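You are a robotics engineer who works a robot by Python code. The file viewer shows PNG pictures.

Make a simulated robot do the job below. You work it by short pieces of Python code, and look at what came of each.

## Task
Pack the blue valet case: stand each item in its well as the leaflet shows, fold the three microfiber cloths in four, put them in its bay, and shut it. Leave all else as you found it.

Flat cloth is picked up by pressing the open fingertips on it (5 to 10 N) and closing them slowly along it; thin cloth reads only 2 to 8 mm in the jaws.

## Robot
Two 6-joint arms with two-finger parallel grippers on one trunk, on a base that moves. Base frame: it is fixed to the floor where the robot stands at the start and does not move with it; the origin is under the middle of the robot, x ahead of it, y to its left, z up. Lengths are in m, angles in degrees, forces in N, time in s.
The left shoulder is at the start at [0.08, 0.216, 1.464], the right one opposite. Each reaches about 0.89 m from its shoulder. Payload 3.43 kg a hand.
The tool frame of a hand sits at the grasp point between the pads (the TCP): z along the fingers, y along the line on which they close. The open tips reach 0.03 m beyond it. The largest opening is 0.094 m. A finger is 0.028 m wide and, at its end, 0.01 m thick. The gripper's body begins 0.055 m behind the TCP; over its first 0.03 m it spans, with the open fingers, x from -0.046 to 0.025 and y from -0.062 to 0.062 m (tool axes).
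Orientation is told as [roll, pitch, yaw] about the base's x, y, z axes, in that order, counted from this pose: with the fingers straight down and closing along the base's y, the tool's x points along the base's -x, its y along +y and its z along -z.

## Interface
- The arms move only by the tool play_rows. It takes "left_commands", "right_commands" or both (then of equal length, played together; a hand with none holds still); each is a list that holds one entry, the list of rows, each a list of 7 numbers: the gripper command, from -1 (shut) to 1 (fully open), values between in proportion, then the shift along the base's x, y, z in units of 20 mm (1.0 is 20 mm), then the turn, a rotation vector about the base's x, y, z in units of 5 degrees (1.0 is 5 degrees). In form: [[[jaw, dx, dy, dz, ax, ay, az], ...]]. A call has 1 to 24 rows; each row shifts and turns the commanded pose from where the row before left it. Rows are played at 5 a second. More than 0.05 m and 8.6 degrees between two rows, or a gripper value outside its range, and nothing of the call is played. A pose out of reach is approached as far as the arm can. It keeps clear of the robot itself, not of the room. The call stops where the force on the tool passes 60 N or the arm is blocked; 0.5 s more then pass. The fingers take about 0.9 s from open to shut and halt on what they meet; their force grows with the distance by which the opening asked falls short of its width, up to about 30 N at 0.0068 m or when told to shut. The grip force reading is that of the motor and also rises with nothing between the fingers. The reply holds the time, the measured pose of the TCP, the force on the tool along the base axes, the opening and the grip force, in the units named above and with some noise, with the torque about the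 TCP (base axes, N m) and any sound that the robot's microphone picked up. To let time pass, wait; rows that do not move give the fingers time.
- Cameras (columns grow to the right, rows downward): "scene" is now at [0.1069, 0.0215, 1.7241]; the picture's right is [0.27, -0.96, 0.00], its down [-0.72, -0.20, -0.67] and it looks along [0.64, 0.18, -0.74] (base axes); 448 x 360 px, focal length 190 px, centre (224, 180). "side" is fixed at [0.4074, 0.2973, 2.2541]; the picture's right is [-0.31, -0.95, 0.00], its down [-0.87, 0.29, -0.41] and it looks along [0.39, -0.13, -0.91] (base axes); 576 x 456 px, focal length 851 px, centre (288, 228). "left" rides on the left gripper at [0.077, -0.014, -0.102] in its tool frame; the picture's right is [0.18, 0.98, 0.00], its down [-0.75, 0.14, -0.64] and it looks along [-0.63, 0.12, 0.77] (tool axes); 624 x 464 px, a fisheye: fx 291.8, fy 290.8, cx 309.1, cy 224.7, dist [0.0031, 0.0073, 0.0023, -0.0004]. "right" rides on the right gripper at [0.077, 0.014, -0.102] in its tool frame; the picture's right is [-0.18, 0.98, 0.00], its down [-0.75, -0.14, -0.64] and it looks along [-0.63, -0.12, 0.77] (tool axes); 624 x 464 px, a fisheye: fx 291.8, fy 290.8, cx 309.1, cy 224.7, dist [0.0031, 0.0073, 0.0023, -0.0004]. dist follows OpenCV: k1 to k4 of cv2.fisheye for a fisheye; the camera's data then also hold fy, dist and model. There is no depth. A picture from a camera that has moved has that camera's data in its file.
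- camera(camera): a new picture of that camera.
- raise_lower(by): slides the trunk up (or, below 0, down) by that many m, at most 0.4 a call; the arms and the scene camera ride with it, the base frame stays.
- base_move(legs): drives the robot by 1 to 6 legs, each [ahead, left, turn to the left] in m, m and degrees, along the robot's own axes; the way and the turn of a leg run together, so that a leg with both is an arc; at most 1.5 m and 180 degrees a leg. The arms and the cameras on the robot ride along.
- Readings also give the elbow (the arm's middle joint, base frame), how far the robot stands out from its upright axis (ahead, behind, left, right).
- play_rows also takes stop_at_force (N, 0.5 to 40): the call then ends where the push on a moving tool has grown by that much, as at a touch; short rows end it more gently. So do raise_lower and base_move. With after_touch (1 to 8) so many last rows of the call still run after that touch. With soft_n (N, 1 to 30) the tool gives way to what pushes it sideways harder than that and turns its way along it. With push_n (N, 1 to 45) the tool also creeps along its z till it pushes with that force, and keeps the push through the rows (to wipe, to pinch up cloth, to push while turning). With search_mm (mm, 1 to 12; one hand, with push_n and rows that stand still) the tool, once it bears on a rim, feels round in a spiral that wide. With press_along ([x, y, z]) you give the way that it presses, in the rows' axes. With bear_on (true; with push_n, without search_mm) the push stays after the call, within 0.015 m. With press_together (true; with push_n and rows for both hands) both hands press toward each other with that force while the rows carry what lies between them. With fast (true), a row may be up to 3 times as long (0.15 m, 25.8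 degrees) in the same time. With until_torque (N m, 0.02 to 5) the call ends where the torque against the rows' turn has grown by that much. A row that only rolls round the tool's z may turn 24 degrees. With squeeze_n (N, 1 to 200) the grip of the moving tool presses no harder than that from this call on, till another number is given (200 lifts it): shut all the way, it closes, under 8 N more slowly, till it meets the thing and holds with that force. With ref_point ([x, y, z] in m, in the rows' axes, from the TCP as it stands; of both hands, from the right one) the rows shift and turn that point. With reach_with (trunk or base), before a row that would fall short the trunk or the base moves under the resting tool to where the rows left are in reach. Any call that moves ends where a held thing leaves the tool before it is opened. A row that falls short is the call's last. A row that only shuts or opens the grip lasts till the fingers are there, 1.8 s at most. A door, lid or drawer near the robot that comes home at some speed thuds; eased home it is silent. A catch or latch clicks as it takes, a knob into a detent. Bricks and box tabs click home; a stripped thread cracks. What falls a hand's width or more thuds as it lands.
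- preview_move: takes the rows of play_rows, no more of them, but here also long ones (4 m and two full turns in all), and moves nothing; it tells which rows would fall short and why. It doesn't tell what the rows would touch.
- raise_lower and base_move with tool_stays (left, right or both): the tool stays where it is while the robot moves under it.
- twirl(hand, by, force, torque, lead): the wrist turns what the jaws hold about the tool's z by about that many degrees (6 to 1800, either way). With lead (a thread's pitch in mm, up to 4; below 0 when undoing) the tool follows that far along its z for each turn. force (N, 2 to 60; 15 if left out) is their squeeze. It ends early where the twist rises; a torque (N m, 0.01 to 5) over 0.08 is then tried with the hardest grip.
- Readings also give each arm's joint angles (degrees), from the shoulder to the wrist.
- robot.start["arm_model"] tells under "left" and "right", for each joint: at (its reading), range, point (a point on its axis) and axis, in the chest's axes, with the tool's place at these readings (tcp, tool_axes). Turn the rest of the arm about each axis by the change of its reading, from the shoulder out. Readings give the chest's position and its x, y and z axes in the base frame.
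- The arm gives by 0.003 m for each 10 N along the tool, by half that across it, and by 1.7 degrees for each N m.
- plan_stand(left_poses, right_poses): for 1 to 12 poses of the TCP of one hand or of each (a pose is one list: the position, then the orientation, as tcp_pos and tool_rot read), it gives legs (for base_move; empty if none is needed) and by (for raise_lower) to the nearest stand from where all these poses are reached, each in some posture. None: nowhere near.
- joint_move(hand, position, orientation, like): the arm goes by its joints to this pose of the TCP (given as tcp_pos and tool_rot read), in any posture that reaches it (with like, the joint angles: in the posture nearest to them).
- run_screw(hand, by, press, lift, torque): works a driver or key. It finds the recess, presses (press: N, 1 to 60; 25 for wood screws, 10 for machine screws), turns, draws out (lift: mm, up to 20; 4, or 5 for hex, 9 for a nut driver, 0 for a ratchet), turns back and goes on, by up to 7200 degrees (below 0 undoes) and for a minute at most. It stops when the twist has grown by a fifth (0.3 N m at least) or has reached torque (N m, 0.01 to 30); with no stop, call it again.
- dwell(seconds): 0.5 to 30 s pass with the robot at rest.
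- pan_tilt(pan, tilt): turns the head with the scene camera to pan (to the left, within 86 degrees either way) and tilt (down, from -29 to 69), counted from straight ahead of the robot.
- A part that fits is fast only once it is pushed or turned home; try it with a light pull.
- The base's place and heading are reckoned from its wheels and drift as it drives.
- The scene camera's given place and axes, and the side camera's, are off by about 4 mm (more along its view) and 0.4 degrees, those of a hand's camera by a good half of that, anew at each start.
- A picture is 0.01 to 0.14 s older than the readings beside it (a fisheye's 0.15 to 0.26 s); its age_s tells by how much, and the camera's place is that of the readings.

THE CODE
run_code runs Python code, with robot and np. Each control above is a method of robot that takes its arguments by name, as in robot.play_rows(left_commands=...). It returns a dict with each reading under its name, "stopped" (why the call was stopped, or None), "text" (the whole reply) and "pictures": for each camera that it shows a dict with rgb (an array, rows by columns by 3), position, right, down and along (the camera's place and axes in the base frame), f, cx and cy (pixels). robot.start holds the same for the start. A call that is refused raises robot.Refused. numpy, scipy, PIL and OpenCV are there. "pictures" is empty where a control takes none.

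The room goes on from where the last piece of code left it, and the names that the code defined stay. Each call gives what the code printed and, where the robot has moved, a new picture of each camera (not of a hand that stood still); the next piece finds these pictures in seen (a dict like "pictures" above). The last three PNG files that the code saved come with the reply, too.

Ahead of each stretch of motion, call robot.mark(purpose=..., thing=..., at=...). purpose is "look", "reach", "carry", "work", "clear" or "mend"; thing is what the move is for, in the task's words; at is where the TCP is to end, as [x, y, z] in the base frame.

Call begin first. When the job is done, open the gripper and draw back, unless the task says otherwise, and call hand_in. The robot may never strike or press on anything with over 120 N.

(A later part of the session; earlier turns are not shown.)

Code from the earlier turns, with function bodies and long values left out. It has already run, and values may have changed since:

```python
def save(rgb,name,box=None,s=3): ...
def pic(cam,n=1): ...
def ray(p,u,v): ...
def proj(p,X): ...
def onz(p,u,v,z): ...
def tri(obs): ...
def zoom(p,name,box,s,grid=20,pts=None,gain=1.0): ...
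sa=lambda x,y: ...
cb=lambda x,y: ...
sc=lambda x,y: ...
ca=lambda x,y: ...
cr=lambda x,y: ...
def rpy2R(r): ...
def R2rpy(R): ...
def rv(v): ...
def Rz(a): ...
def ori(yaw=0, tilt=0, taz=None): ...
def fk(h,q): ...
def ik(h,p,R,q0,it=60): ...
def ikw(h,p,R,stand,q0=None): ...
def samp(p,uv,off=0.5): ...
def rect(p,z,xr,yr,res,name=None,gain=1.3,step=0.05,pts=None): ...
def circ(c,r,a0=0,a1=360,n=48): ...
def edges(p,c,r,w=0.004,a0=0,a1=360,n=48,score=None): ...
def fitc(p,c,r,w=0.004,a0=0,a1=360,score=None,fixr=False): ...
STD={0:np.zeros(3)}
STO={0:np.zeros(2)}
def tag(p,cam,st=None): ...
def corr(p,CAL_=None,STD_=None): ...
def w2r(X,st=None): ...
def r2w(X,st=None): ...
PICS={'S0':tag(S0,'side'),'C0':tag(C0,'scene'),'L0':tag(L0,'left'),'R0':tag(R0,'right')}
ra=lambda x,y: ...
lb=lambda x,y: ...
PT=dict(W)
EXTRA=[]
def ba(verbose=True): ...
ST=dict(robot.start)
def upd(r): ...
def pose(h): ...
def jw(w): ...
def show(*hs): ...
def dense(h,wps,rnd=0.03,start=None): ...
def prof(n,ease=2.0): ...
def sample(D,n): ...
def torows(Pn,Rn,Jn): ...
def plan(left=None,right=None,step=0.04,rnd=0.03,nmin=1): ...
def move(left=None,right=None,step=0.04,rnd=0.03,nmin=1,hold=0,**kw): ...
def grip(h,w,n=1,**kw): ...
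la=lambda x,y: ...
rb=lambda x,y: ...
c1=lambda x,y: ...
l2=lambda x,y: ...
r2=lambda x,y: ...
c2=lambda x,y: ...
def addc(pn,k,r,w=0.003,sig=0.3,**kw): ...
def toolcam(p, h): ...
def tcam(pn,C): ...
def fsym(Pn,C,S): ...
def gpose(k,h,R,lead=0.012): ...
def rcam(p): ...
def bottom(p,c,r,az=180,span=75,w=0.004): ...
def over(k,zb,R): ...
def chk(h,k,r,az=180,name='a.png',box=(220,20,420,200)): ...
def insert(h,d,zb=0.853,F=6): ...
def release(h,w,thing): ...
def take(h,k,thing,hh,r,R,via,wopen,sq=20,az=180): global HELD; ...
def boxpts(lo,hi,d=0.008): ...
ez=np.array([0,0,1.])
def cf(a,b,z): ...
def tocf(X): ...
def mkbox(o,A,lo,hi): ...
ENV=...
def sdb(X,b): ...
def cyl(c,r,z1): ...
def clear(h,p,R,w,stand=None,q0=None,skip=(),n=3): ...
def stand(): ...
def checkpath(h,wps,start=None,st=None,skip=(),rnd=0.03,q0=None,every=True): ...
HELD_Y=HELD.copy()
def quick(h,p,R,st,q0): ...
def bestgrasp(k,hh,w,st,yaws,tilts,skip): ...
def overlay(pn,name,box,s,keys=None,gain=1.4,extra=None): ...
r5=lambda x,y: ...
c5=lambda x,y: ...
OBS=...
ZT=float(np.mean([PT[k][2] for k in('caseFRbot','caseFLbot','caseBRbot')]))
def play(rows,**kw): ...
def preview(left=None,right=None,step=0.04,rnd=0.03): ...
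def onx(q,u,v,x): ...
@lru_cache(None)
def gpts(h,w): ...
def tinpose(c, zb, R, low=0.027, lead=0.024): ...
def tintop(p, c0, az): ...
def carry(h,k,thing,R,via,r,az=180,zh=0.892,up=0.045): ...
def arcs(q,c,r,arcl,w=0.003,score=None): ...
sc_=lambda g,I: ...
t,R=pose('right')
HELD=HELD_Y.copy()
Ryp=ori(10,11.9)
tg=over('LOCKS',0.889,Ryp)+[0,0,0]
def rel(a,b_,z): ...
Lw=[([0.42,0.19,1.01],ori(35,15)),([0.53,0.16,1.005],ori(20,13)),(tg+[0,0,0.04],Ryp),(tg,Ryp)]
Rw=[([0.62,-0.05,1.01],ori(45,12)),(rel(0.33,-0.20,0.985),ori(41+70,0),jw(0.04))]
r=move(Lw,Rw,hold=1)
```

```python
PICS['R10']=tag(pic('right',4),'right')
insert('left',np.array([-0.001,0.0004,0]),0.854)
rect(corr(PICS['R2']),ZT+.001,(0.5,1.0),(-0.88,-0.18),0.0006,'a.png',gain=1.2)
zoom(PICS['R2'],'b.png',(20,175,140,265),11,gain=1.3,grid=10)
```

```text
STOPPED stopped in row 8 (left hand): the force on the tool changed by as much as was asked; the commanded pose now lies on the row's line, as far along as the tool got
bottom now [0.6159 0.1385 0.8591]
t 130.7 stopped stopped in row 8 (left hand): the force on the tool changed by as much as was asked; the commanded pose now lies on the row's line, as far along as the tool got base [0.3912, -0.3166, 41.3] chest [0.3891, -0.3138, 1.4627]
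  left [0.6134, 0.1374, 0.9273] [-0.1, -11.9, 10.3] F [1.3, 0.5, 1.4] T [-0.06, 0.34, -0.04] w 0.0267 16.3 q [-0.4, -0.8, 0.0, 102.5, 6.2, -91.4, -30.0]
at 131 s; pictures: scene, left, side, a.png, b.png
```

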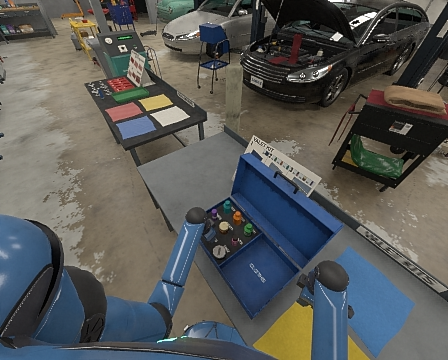

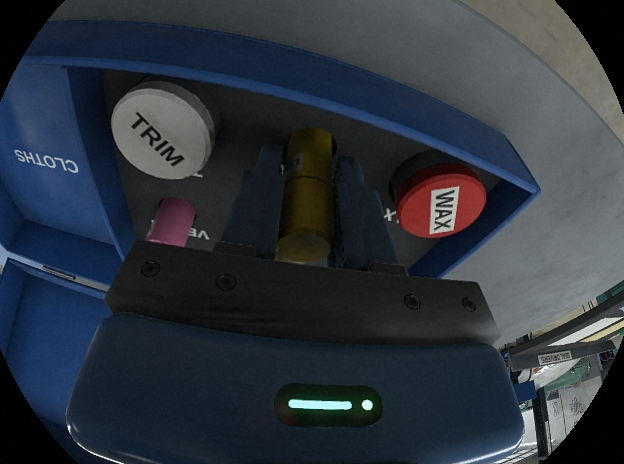

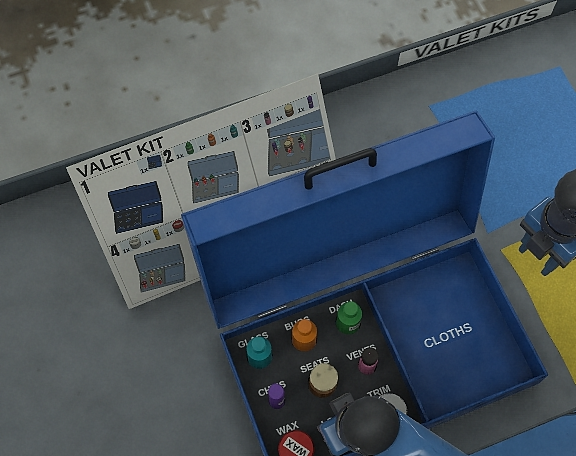

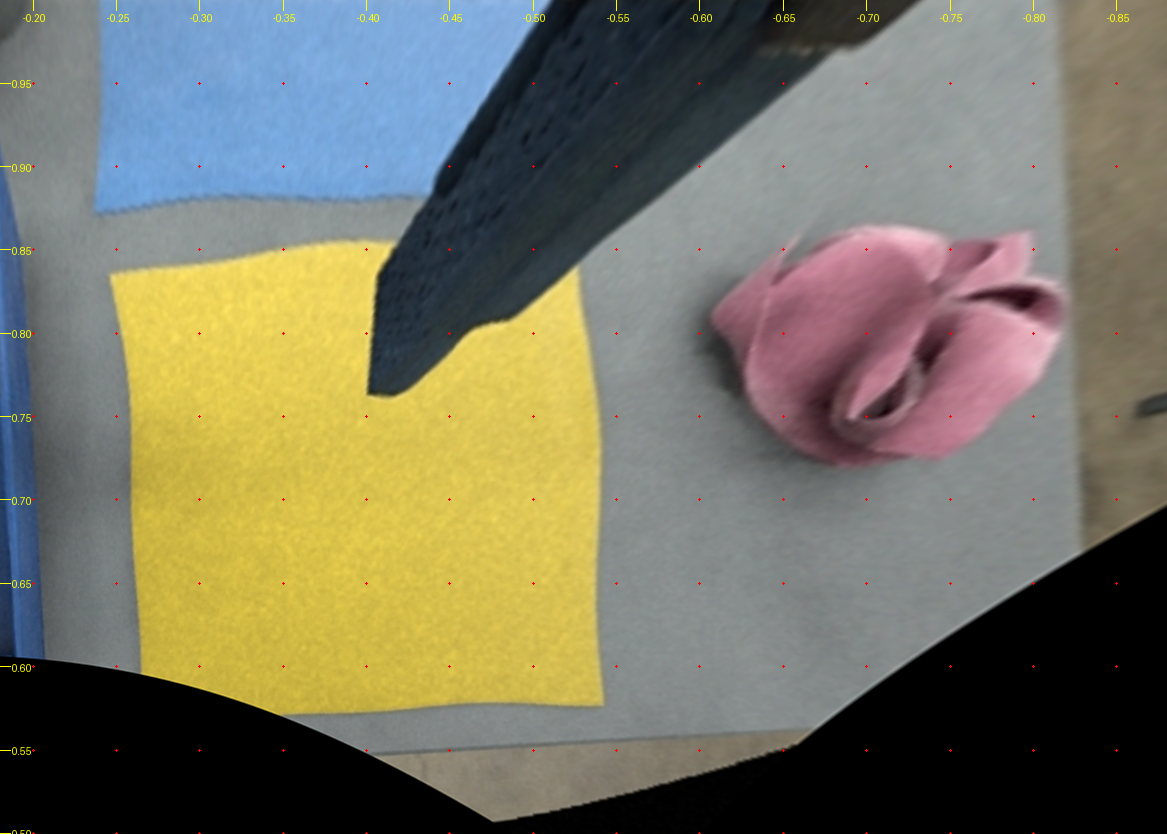

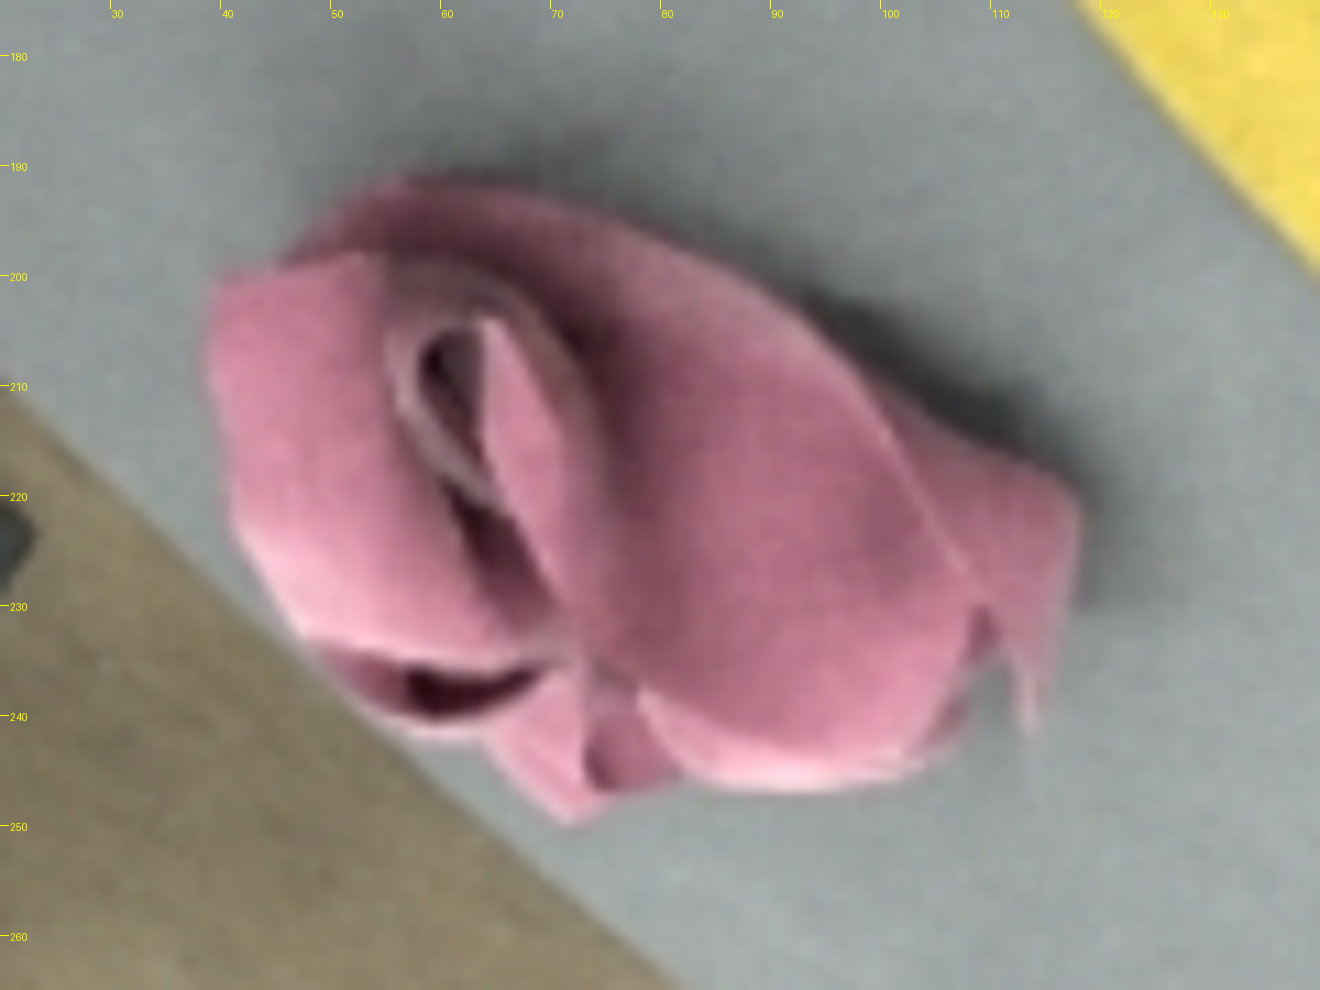

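```python
ENV['iLOCKS']=cyl(PT['LOCKS'],.0125,.95)
release('left',0.04,'yellow LOCKS tube');t,R=pose('left')
Lw=[(t+[-0.01,0,0.068],Ryp),(rel(0.25,0.135,0.99),ori(41+90,0),jw(0.04))]
Rw=[(rel(0.25,-0.135,0.98),ori(41+90,0),jw(0.04))]
checkpath('left',Lw,skip=('iLOCKS',));checkpath('right',Rw);ok=preview(Lw,Rw)
th=np.radians(3.6-41.3);d=w2r([0.335,-0.405,0])[:2]-np.array(ST['robot x, y, heading'][:2]);al_=(Rz(-(41.3+3.6)/2)[:2,:2]@d)/np.sinc(th/2/np.pi);print(al_,np.degrees(th))
if ok:
    robot.mark(purpose='reach',thing='yellow cloth, near corners',at=[0.58,-0.27,0.99])
    r=move(Lw,Rw);show()
    if not r['stopped']:
        r=upd(robot.base_move(legs=[[float(al_[0]),float(al_[1]),float(np.degrees(th))]]));show()
```

```text
n 36 max ik err 0.0002 end q [ -26.  -25.    0.  136.    0. -110.  116.] max|q6| 110.0 max dq 5.0
   ((0.012, 'fing', 'foam'), 0, array([0.613, 0.138, 0.927]), array([ -0.,  -1.,   0., 102.,   6., -91., -30.]), np.float64(0.0))
   ((0.019, 'fing', 'wallF'), 1, array([0.611, 0.138, 0.935]), array([ -0.,  -1.,   0., 104.,   6., -93., -30.]), np.float64(0.0001))
   ((0.055, 'fing', 'div'), 22, array([0.537, 0.029, 0.992]), array([ -14.,  -16.,    0.,  129.,   -2., -108.,   52.]), np.float64(0.0002))
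n 5 max ik err 0.0 end q [ -24.  -26.    0.  134.    0. -108.  -65.] max|q6| 112.0 max dq 6.0
   ((0.048, 'fing', 'wallR'), 5, array([ 0.668, -0.253,  0.98 ]), array([ -24.,  -26.,    0.,  134.,    0., -108.,  -65.]), np.float64(0.0))
every row is in reach
[-0.0857 -0.0599] -37.699999999999996
t 135.7 stopped None base [0.3911, -0.3166, 41.3] chest [0.3889, -0.314, 1.4628]
  left [0.4888, -0.0507, 0.99] [-0.1, -0.3, 130.7] F [-1.1, 2.0, -0.8] T [-0.4, 0.0, 0.17] w 0.0398 0.1 q [-26.8, -25.4, 0.0, 135.7, -0.4, -110.4, 116.0]
  right [0.6678, -0.2535, 0.9802] [-0.2, 0.2, 130.9] F [1.2, -1.8, -0.1] T [0.31, 0.22, 0.06] w 0.0403 0.0 q [-24.7, -26.3, 0.0, 134.5, -0.2, -108.0, -65.0]
t 138.0 stopped None base [0.3324, -0.4002, 3.4] chest [0.3352, -0.4001, 1.4628]
  left [0.5759, -0.2548, 0.9899] [0.1, -0.2, 92.6] F [-0.1, 1.1, -0.6] T [-0.13, 0.22, 0.01] w 0.0398 0.1 q [-26.7, -25.3, 0.0, 135.7, -0.2, -110.5, 115.9]
  right [0.5919, -0.5242, 0.98] [-0.2, 0.1, 92.9] F [-1.4, -0.9, 0.1] T [0.15, -0.24, 0.04] w 0.0403 0.2 q [-24.6, -26.3, 0.0, 134.5, -0.2, -108.0, -65.0]
at 138 s; pictures: scene, right, left, side
```

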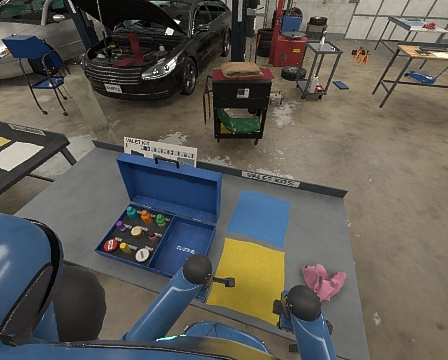

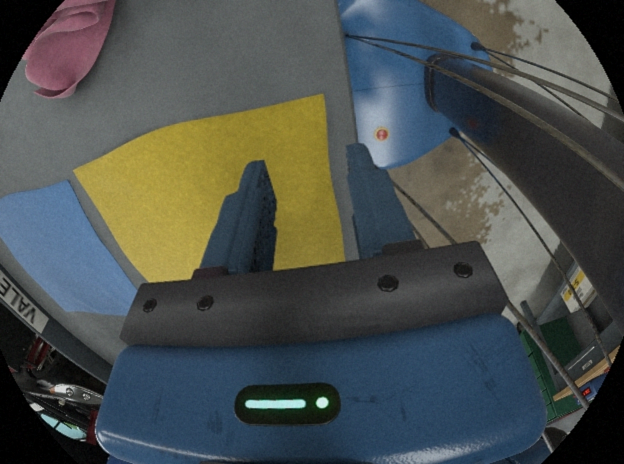

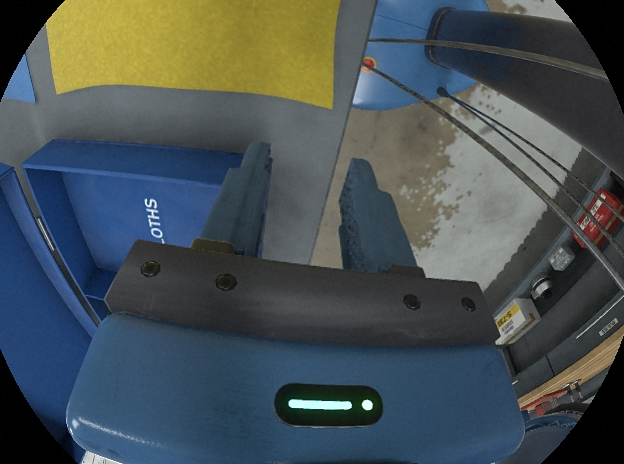

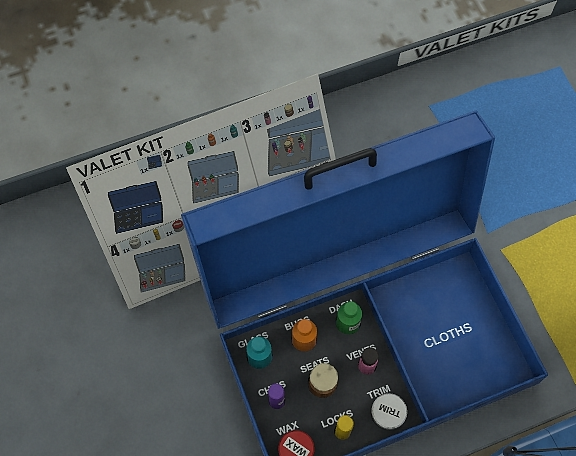

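```python
cur=3;STD[3]=np.zeros(3);STO[3]=np.array(ST['robot x, y, heading'][:2])
PICS['L11']=tag(pic('left',4),'left');PICS['R11']=tag(pic('right',4),'right');PICS['C11']=tag(pic('scene',6),'scene')
ks=['yelBL','yelFR','bluFL','bluBL','caseBR','caseFR','caseFRbot','caseBRbot']
overlay('L11','a.png',(0,60,400,260),3.8,keys=ks,gain=1.2);overlay('R11','b.png',(0,0,400,320),3.6,keys=ks,gain=1.3);overlay('C11','c.png',(90,130,370,340),5.5,keys=ks+['leafTL','leafTR','caseFLbot'],gain=1.2)
```

```text
at 138 s; pictures: a.png, b.png, c.png
```

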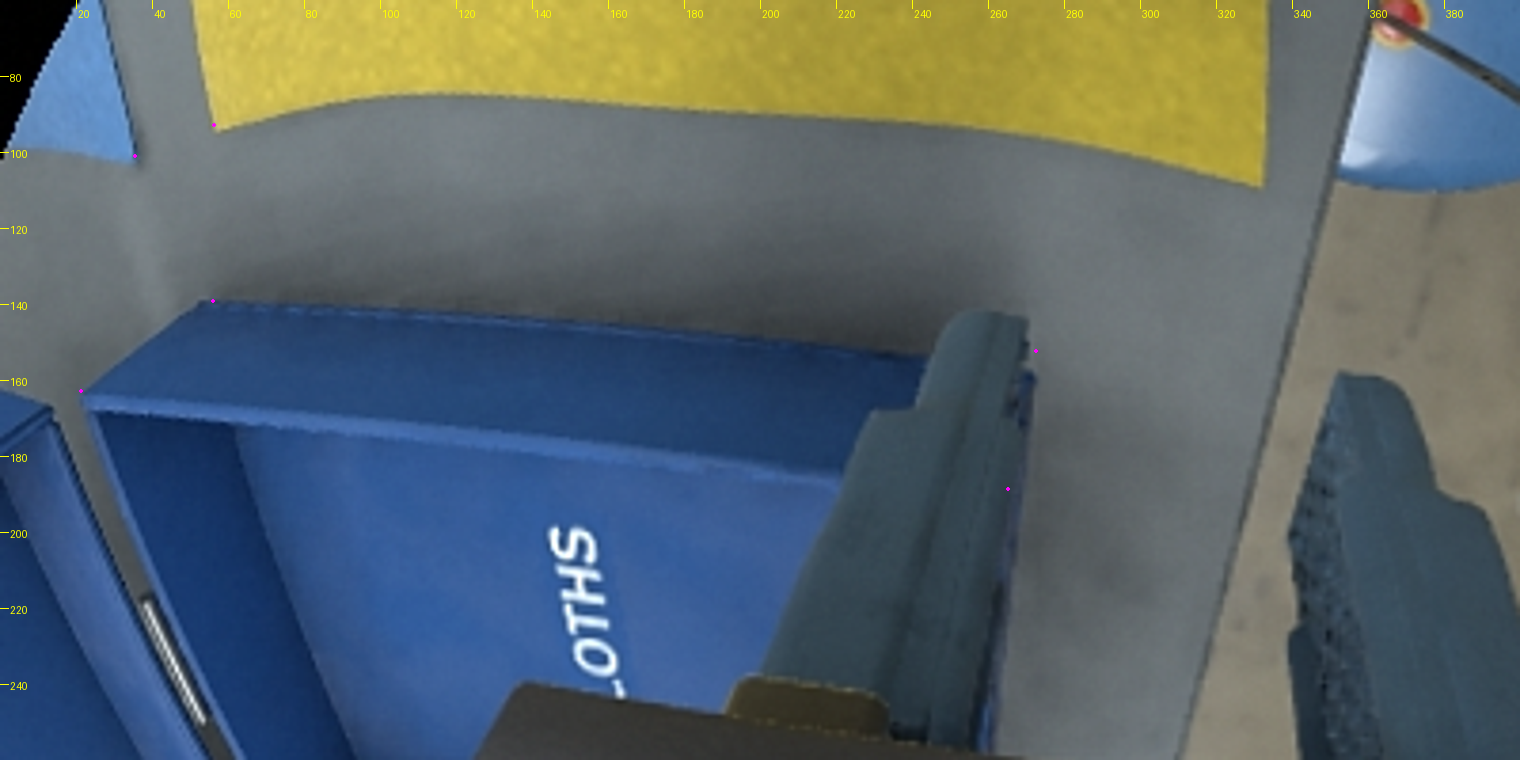

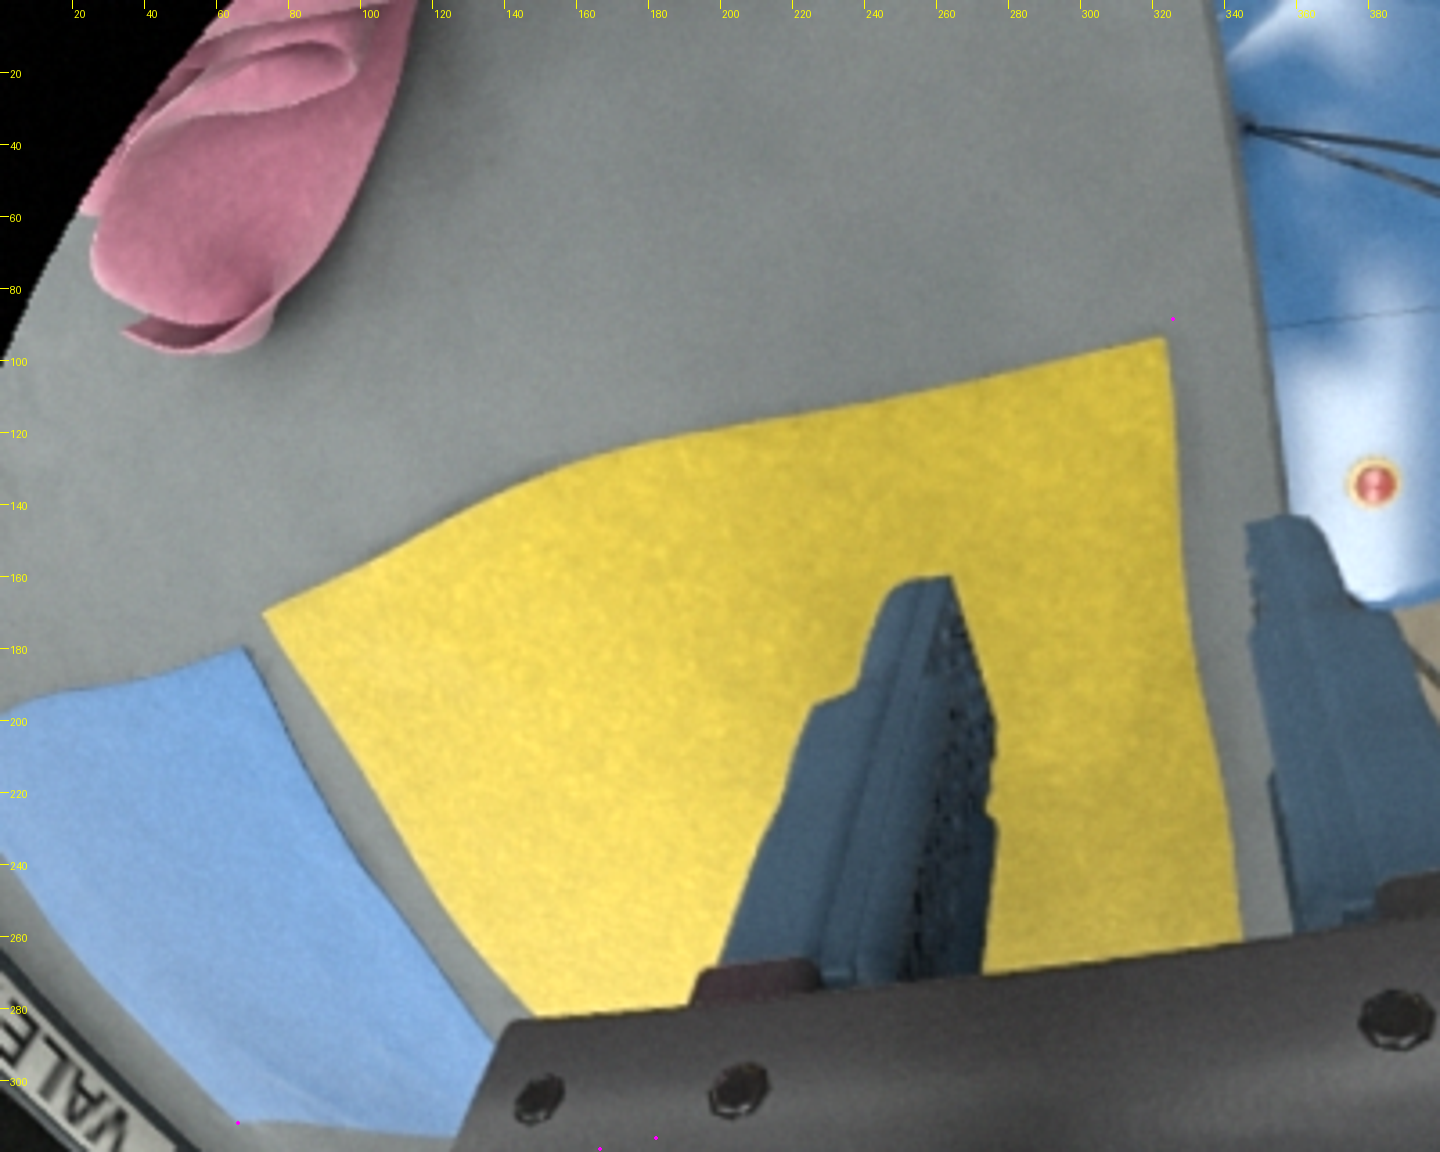

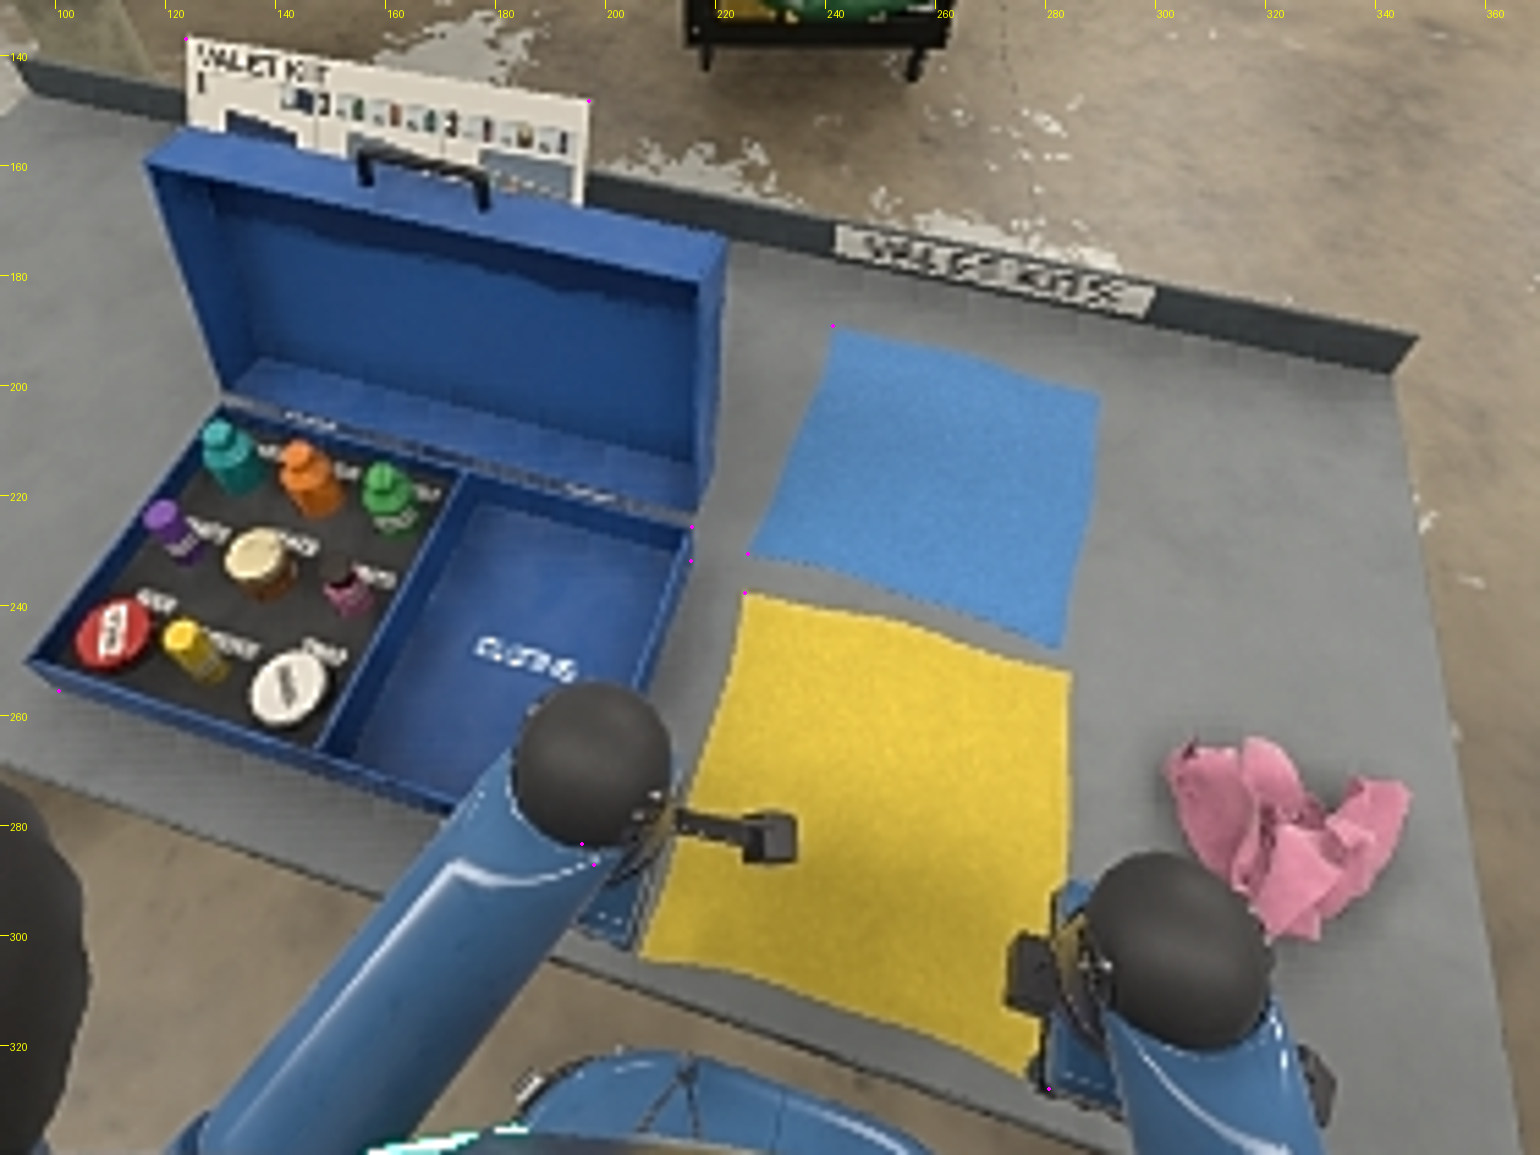

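```python
l11=lambda x,y:np.array((x/3.8,60+y/3.8));r11=lambda x,y:np.array((x/3.6,y/3.6));c11=lambda x,y:np.array((90+x/5.5,130+y/5.5))
OBS+=[('L11','yelBL',l11(215,132),.7),('L11','bluFL',l11(138,164),.7),('L11','caseBR',l11(82,397),1),('R11','yelFR',r11(1165,337),.7),('C11','yelBL',c11(744,592),.5),('C11','bluFL',c11(749,554),.5),('C11','bluBL',c11(836,327),.5),('C11','leafTL',c11(186,38),.5),('C11','leafTR',c11(590,101),.5)]
EXTRA.append(lambda Pn,C,S:(Pn['yelFR'][2]-Pn['yelBL'][2])/0.001)
ba();ZC=0.853
qL=rcam(PICS['L11']);qR=rcam(PICS['R11']);qC=rcam(PICS['C11'])
Y={'FL':onz(qL,*l11(1265,189),ZC),'BL':onz(qL,*l11(215,132),ZC),'FR':onz(qR,*r11(1165,337),ZC),'BR':onz(qR,*r11(261,613),ZC)}
print(Y,[np.linalg.norm(Y[a]-Y[b]).round(4) for a,b in(('FL','FR'),('FR','BR'),('BR','BL'),('BL','FL'))])
print('scene',onz(qC,*c11(640,958),ZC),onz(qC,*c11(1071,674),ZC),'blue',onz(qR,*r11(245,647),ZC),onz(qL,*l11(138,164),ZC),onz(qC,*c11(1101,398),ZC),onz(qC,*c11(836,327),ZC))
def unit(v):return v/np.linalg.norm(v)
ey=unit(Y['FL']-Y['FR']);ex=np.cross(ey,ez);yawY=np.degrees(np.arctan2(ex[1],ex[0]));print(yawY)
WP=0.04
pL=Y['FL']+ex*(WP/2+0.008)-ey*0.019;pR=Y['FR']+ex*(WP/2+0.008)+ey*0.019;pL[2]=pR[2]=0.888
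Rc=ori(yawY+90,0);print(pL,pR);preview([(pL,Rc)],[(pR,Rc)])
```

```text
S0 rms 0.28 [('caseFRbot', array([-1.8,  0.3]))]
C0 rms 0.19 []
R0 rms 0.62 []
L0 rms 0.22 []
L1 rms 0.23 []
C1 rms 0.41 []
R1 rms 0.7 []
L2 rms 0.15 []
R2 rms 0.58 []
C2 rms 0.31 []
R5 rms 0.36 []
R6 rms 0.31 []
C5 rms 0.42 []
L4 rms 0.05 []
L5 rms 0.66 []
L11 rms 0.22 []
R11 rms 0.19 []
C11 rms 0.29 []
side [ 0.3  1.1 -2.2] [-0.22  0.   -0.01]
scene [1.8 0.2 1.5] [ 0.62 -0.08 -0.12]
left [ 1.  3. -1.] [-0.02 -0.01 -0.07]
right [-1.   0.6 -0.2] [-0.07  0.14  0.09]
stand 1 [ 0.5 -0. ] 0.02
stand 2 [-0.7 -1.5] -0.61
stand 3 [-1.3 -1.8] 0.02
{'FL': array([ 0.5555, -0.2603,  0.853 ]), 'BL': array([ 0.8381, -0.2426,  0.853 ]), 'FR': array([ 0.5783, -0.5415,  0.853 ]), 'BR': array([ 0.8602, -0.5233,  0.853 ])} [np.float64(0.2821), np.float64(0.2825), np.float64(0.2816), np.float64(0.2831)]
scene [ 0.5549 -0.2627  0.853 ] [ 0.8585 -0.5243  0.853 ] blue [ 0.8764 -0.5139  0.853 ] [ 0.8743 -0.2324  0.853 ] [ 1.1545 -0.518   0.853 ] [ 1.1564 -0.2388  0.853 ]
4.634314001863208
[ 0.5849 -0.2769  0.888 ] [ 0.6047 -0.5203  0.888 ]
every row is in reach
at 138 s; pictures: scene, side
```

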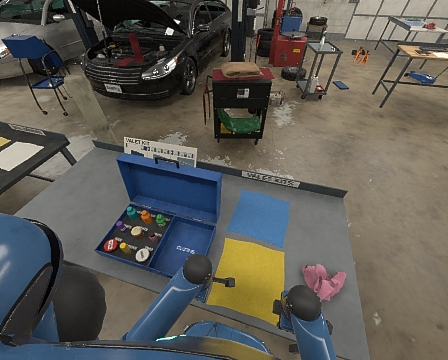

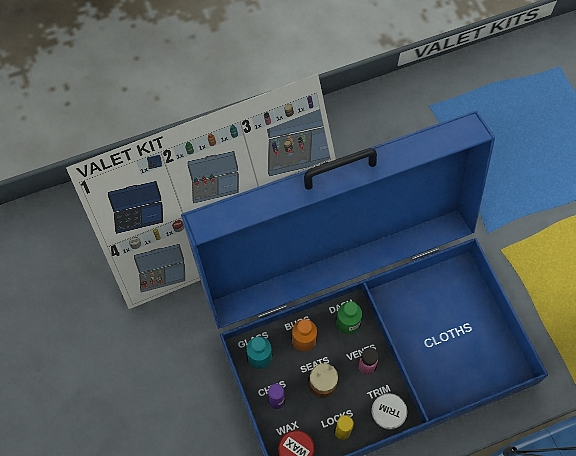

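```python
robot.mark(purpose='reach',thing='yellow cloth, near corners',at=list(pL))
move([(pL+[0,0,.04],Rc),(pL,Rc)],[(pR+[0,0,.04],Rc),(pR,Rc)],step=0.035);show()
Z0=[0,0,0,0,0,0]
robot.mark(purpose='work',thing='yellow cloth',at=list(pL))
r=play({h:[[jw(WP)]+Z0]*4 for h in('left','right')},push_n=7,squeeze_n=200);show();print(r['text'][-900:])
def hands(nameL='a.png',nameR='b.png',box=(130,20,490,290),s=3.5,gain=1.3):
    global PL_,PR_
    PL_=tag(pic('left',2),'left');PR_=tag(pic('right',2),'right')
    zoom(PL_,nameL,box,s,gain=gain);zoom(PR_,nameR,box,s,gain=gain)
hands()
```

```text
t 139.5 stopped None base [0.3323, -0.4003, 3.5] chest [0.3341, -0.4007, 1.4628]
  left [0.584, -0.277, 0.8878] [0.0, 0.1, 94.7] F [0.0, -1.3, 1.7] T [0.12, 0.33, 0.07] w 0.0398 0.1 q [-31.0, -23.8, 0.0, 116.3, 0.1, -92.4, 122.4]
  right [0.6039, -0.5205, 0.8878] [-0.1, 0.2, 94.5] F [0.6, 0.1, 0.9] T [-0.14, -0.04, 0.2] w 0.0403 0.1 q [-23.9, -25.0, 0.0, 117.0, -0.2, -92.0, -67.2]
t 140.6 stopped None base [0.3324, -0.4003, 3.5] chest [0.3339, -0.4006, 1.4629]
  left [0.5836, -0.2768, 0.8834] [0.0, 0.1, 94.7] F [0.1, -2.0, 0.3] T [0.29, 0.22, 0.11] w 0.0398 0.1 q [-31.0, -23.8, 0.0, 115.5, 0.1, -91.6, 122.4]
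  right [0.6039, -0.5204, 0.8817] [-0.1, 0.2, 94.5] F [-0.2, -1.0, 3.3] T [0.07, -0.04, 0.26] w 0.0403 0.0 q [-23.9, -24.9, 0.0, 115.8, -0.2, -90.9, -67.2]
ripper_width: 0.0398
left_finger_force: 0.1
left_joint angles: [-31.0, -23.8, 0.0, 115.5, 0.1, -91.6, 122.4]
left_elbow: [0.301, -0.129, 1.117]
right_tcp_pos: [0.6039, -0.5204, 0.8817]
right_tool_rot: [-0.1, 0.2, 94.5]
right_ft_force: [-0.2, -1.0, 3.3]
right_mean force: [0.4, -0.48, 1.12]
right_wrist_torque: [0.07, -0.04, 0.26]
right_gripper_width: 0.0403
right_finger_force: 0.0
right_joint angles: [-23.9, -24.9, 0.0, 115.8, -0.2, -90.9, -67.2]
right_elbow: [0.321, -0.666, 1.119]
left joints allow a turn about the tool's z of: [290.0, -50.0]
right joints allow a turn about the tool's z of: [240.0, -100.0]
trunk travel left (down, up): [-0.794, 0.046]
robot x, y, heading: [0.3324, -0.4003, 3.5]
stands out: [0.31, 0.4, 0.37, 0.34]
chest position: [0.3339, -0.4006, 1.4629]
chest axes: [[0.9983, 0.0586, 0.0001], [-0.0586, 0.9983, -0.0001], [-0.0001, 0.0001, 1.0]]
head pan, tilt: [15.7, 48.1]
at 141 s; pictures: scene, right, left, side, a.png, b.png
```

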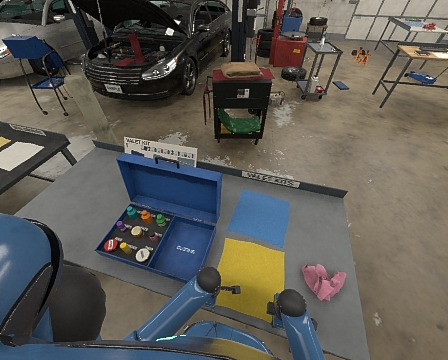

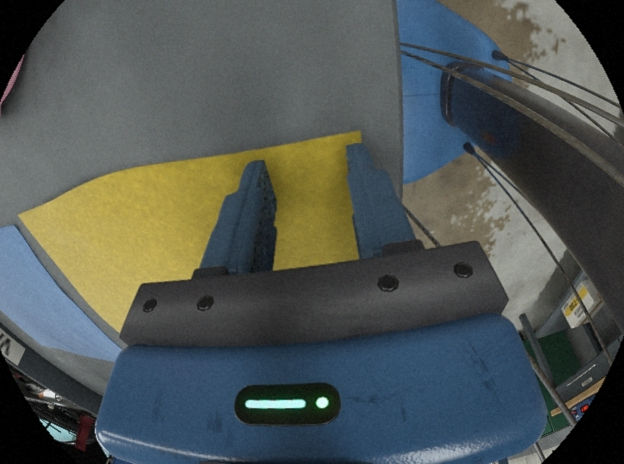

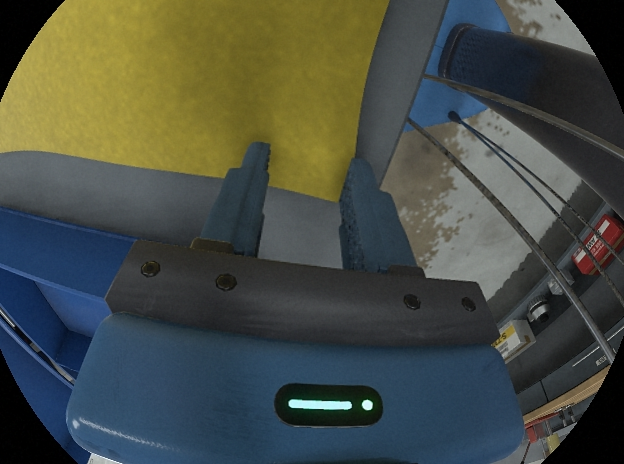

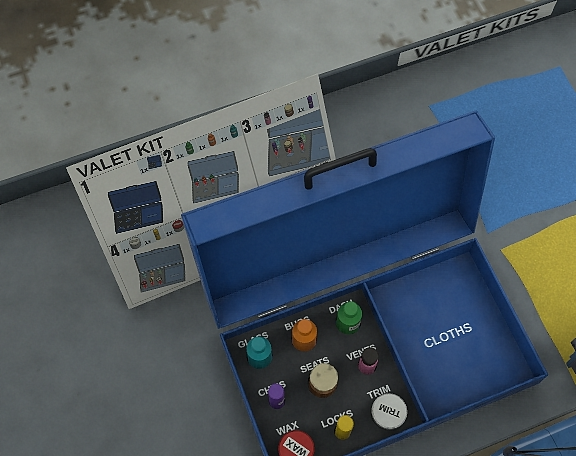

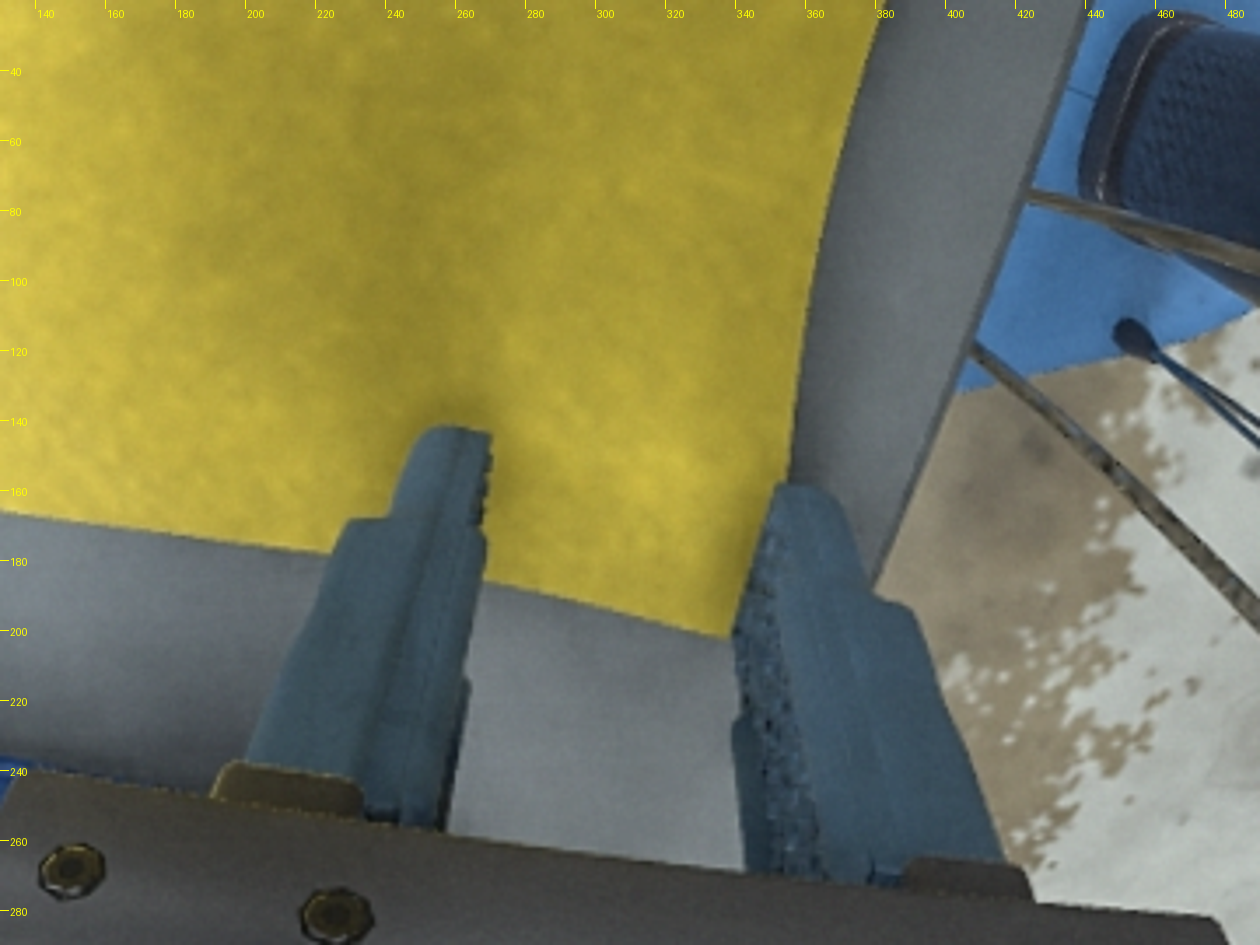

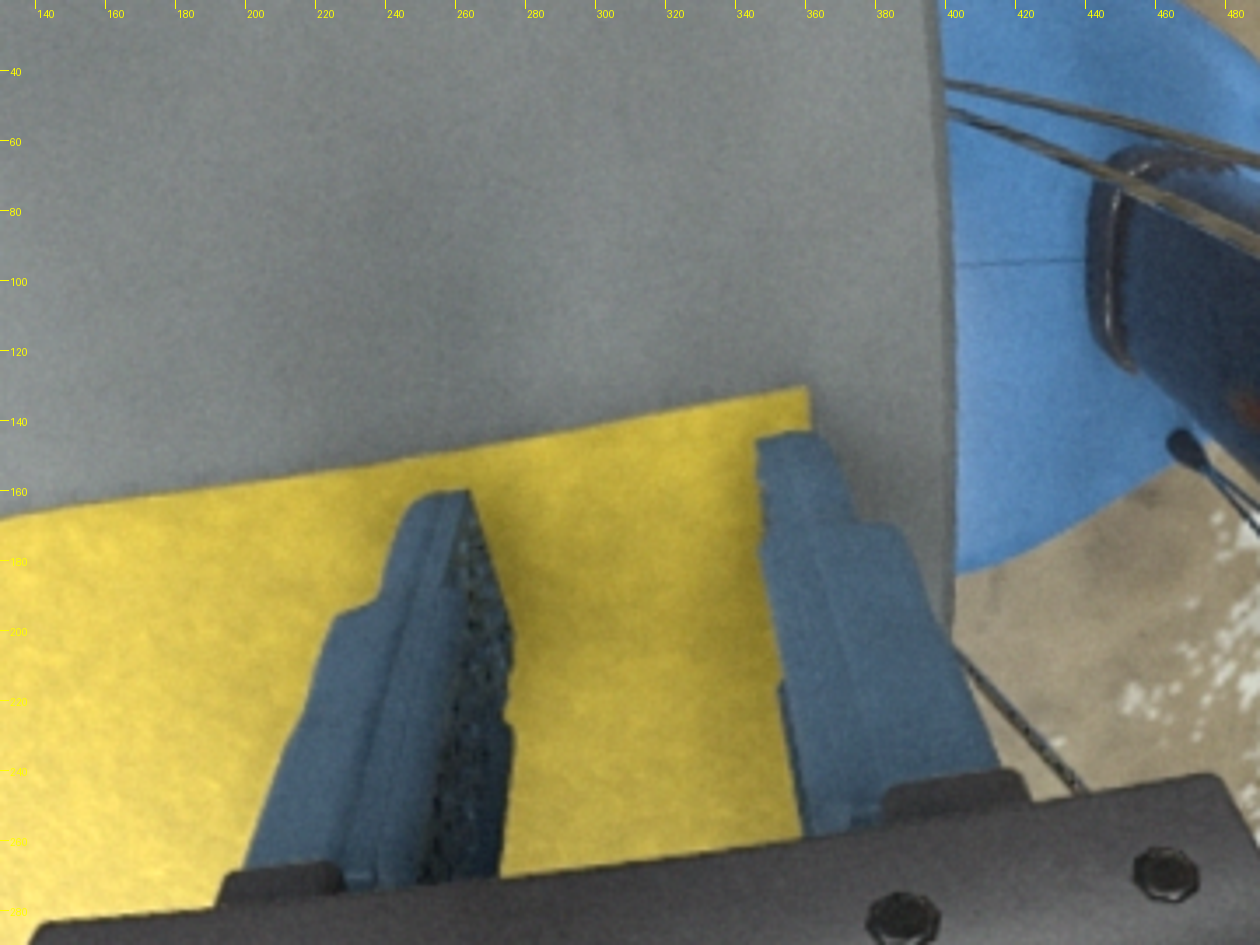

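```python
rows={'left':[[jw(WP),*map(float,ex*0.0045/0.02),0,0,0]]+[[jw(WP)]+Z0]*5,'right':[[jw(WP)]+Z0]*6}
r=play(rows,push_n=7);show()
cl=[[jw(w)]+Z0 for w in np.linspace(WP,0,9)[1:]]+[[-1]+Z0]
r=play({'left':cl,'right':cl},push_n=7);show();hands()
```

```text
t 142.0 stopped None base [0.3323, -0.4003, 3.5] chest [0.3331, -0.4007, 1.4628]
  left [0.5886, -0.2771, 0.8811] [0.0, 0.1, 94.8] F [-0.9, 0.3, 6.2] T [0.17, 0.14, 0.1] w 0.0398 0.1 q [-30.4, -23.0, 0.0, 114.5, 0.1, -91.4, 121.8]
  right [0.6038, -0.5204, 0.8815] [-0.1, 0.2, 94.5] F [0.1, -1.3, 6.6] T [0.06, -0.03, 0.25] w 0.0403 0.0 q [-23.9, -24.8, 0.0, 115.7, -0.2, -90.9, -67.2]
t 150.4 stopped None base [0.3323, -0.4003, 3.5] chest [0.3328, -0.4007, 1.4629]
  left [0.5892, -0.2772, 0.8811] [-0.2, 0.2, 94.9] F [0.0, -0.7, 7.2] T [0.26, 0.2, -0.05] w 0.0047 3.4 q [-30.3, -23.0, 0.0, 114.5, 0.1, -91.2, 121.9]
  right [0.6036, -0.52, 0.8815] [-0.2, 0.2, 94.5] F [-1.0, -1.1, 7.9] T [-0.03, -0.21, 0.13] w 0.0025 30.1 q [-24.1, -24.8, 0.0, 115.7, -0.3, -90.8, -67.1]
at 150 s; pictures: scene, right, left, side, a.png, b.png
```

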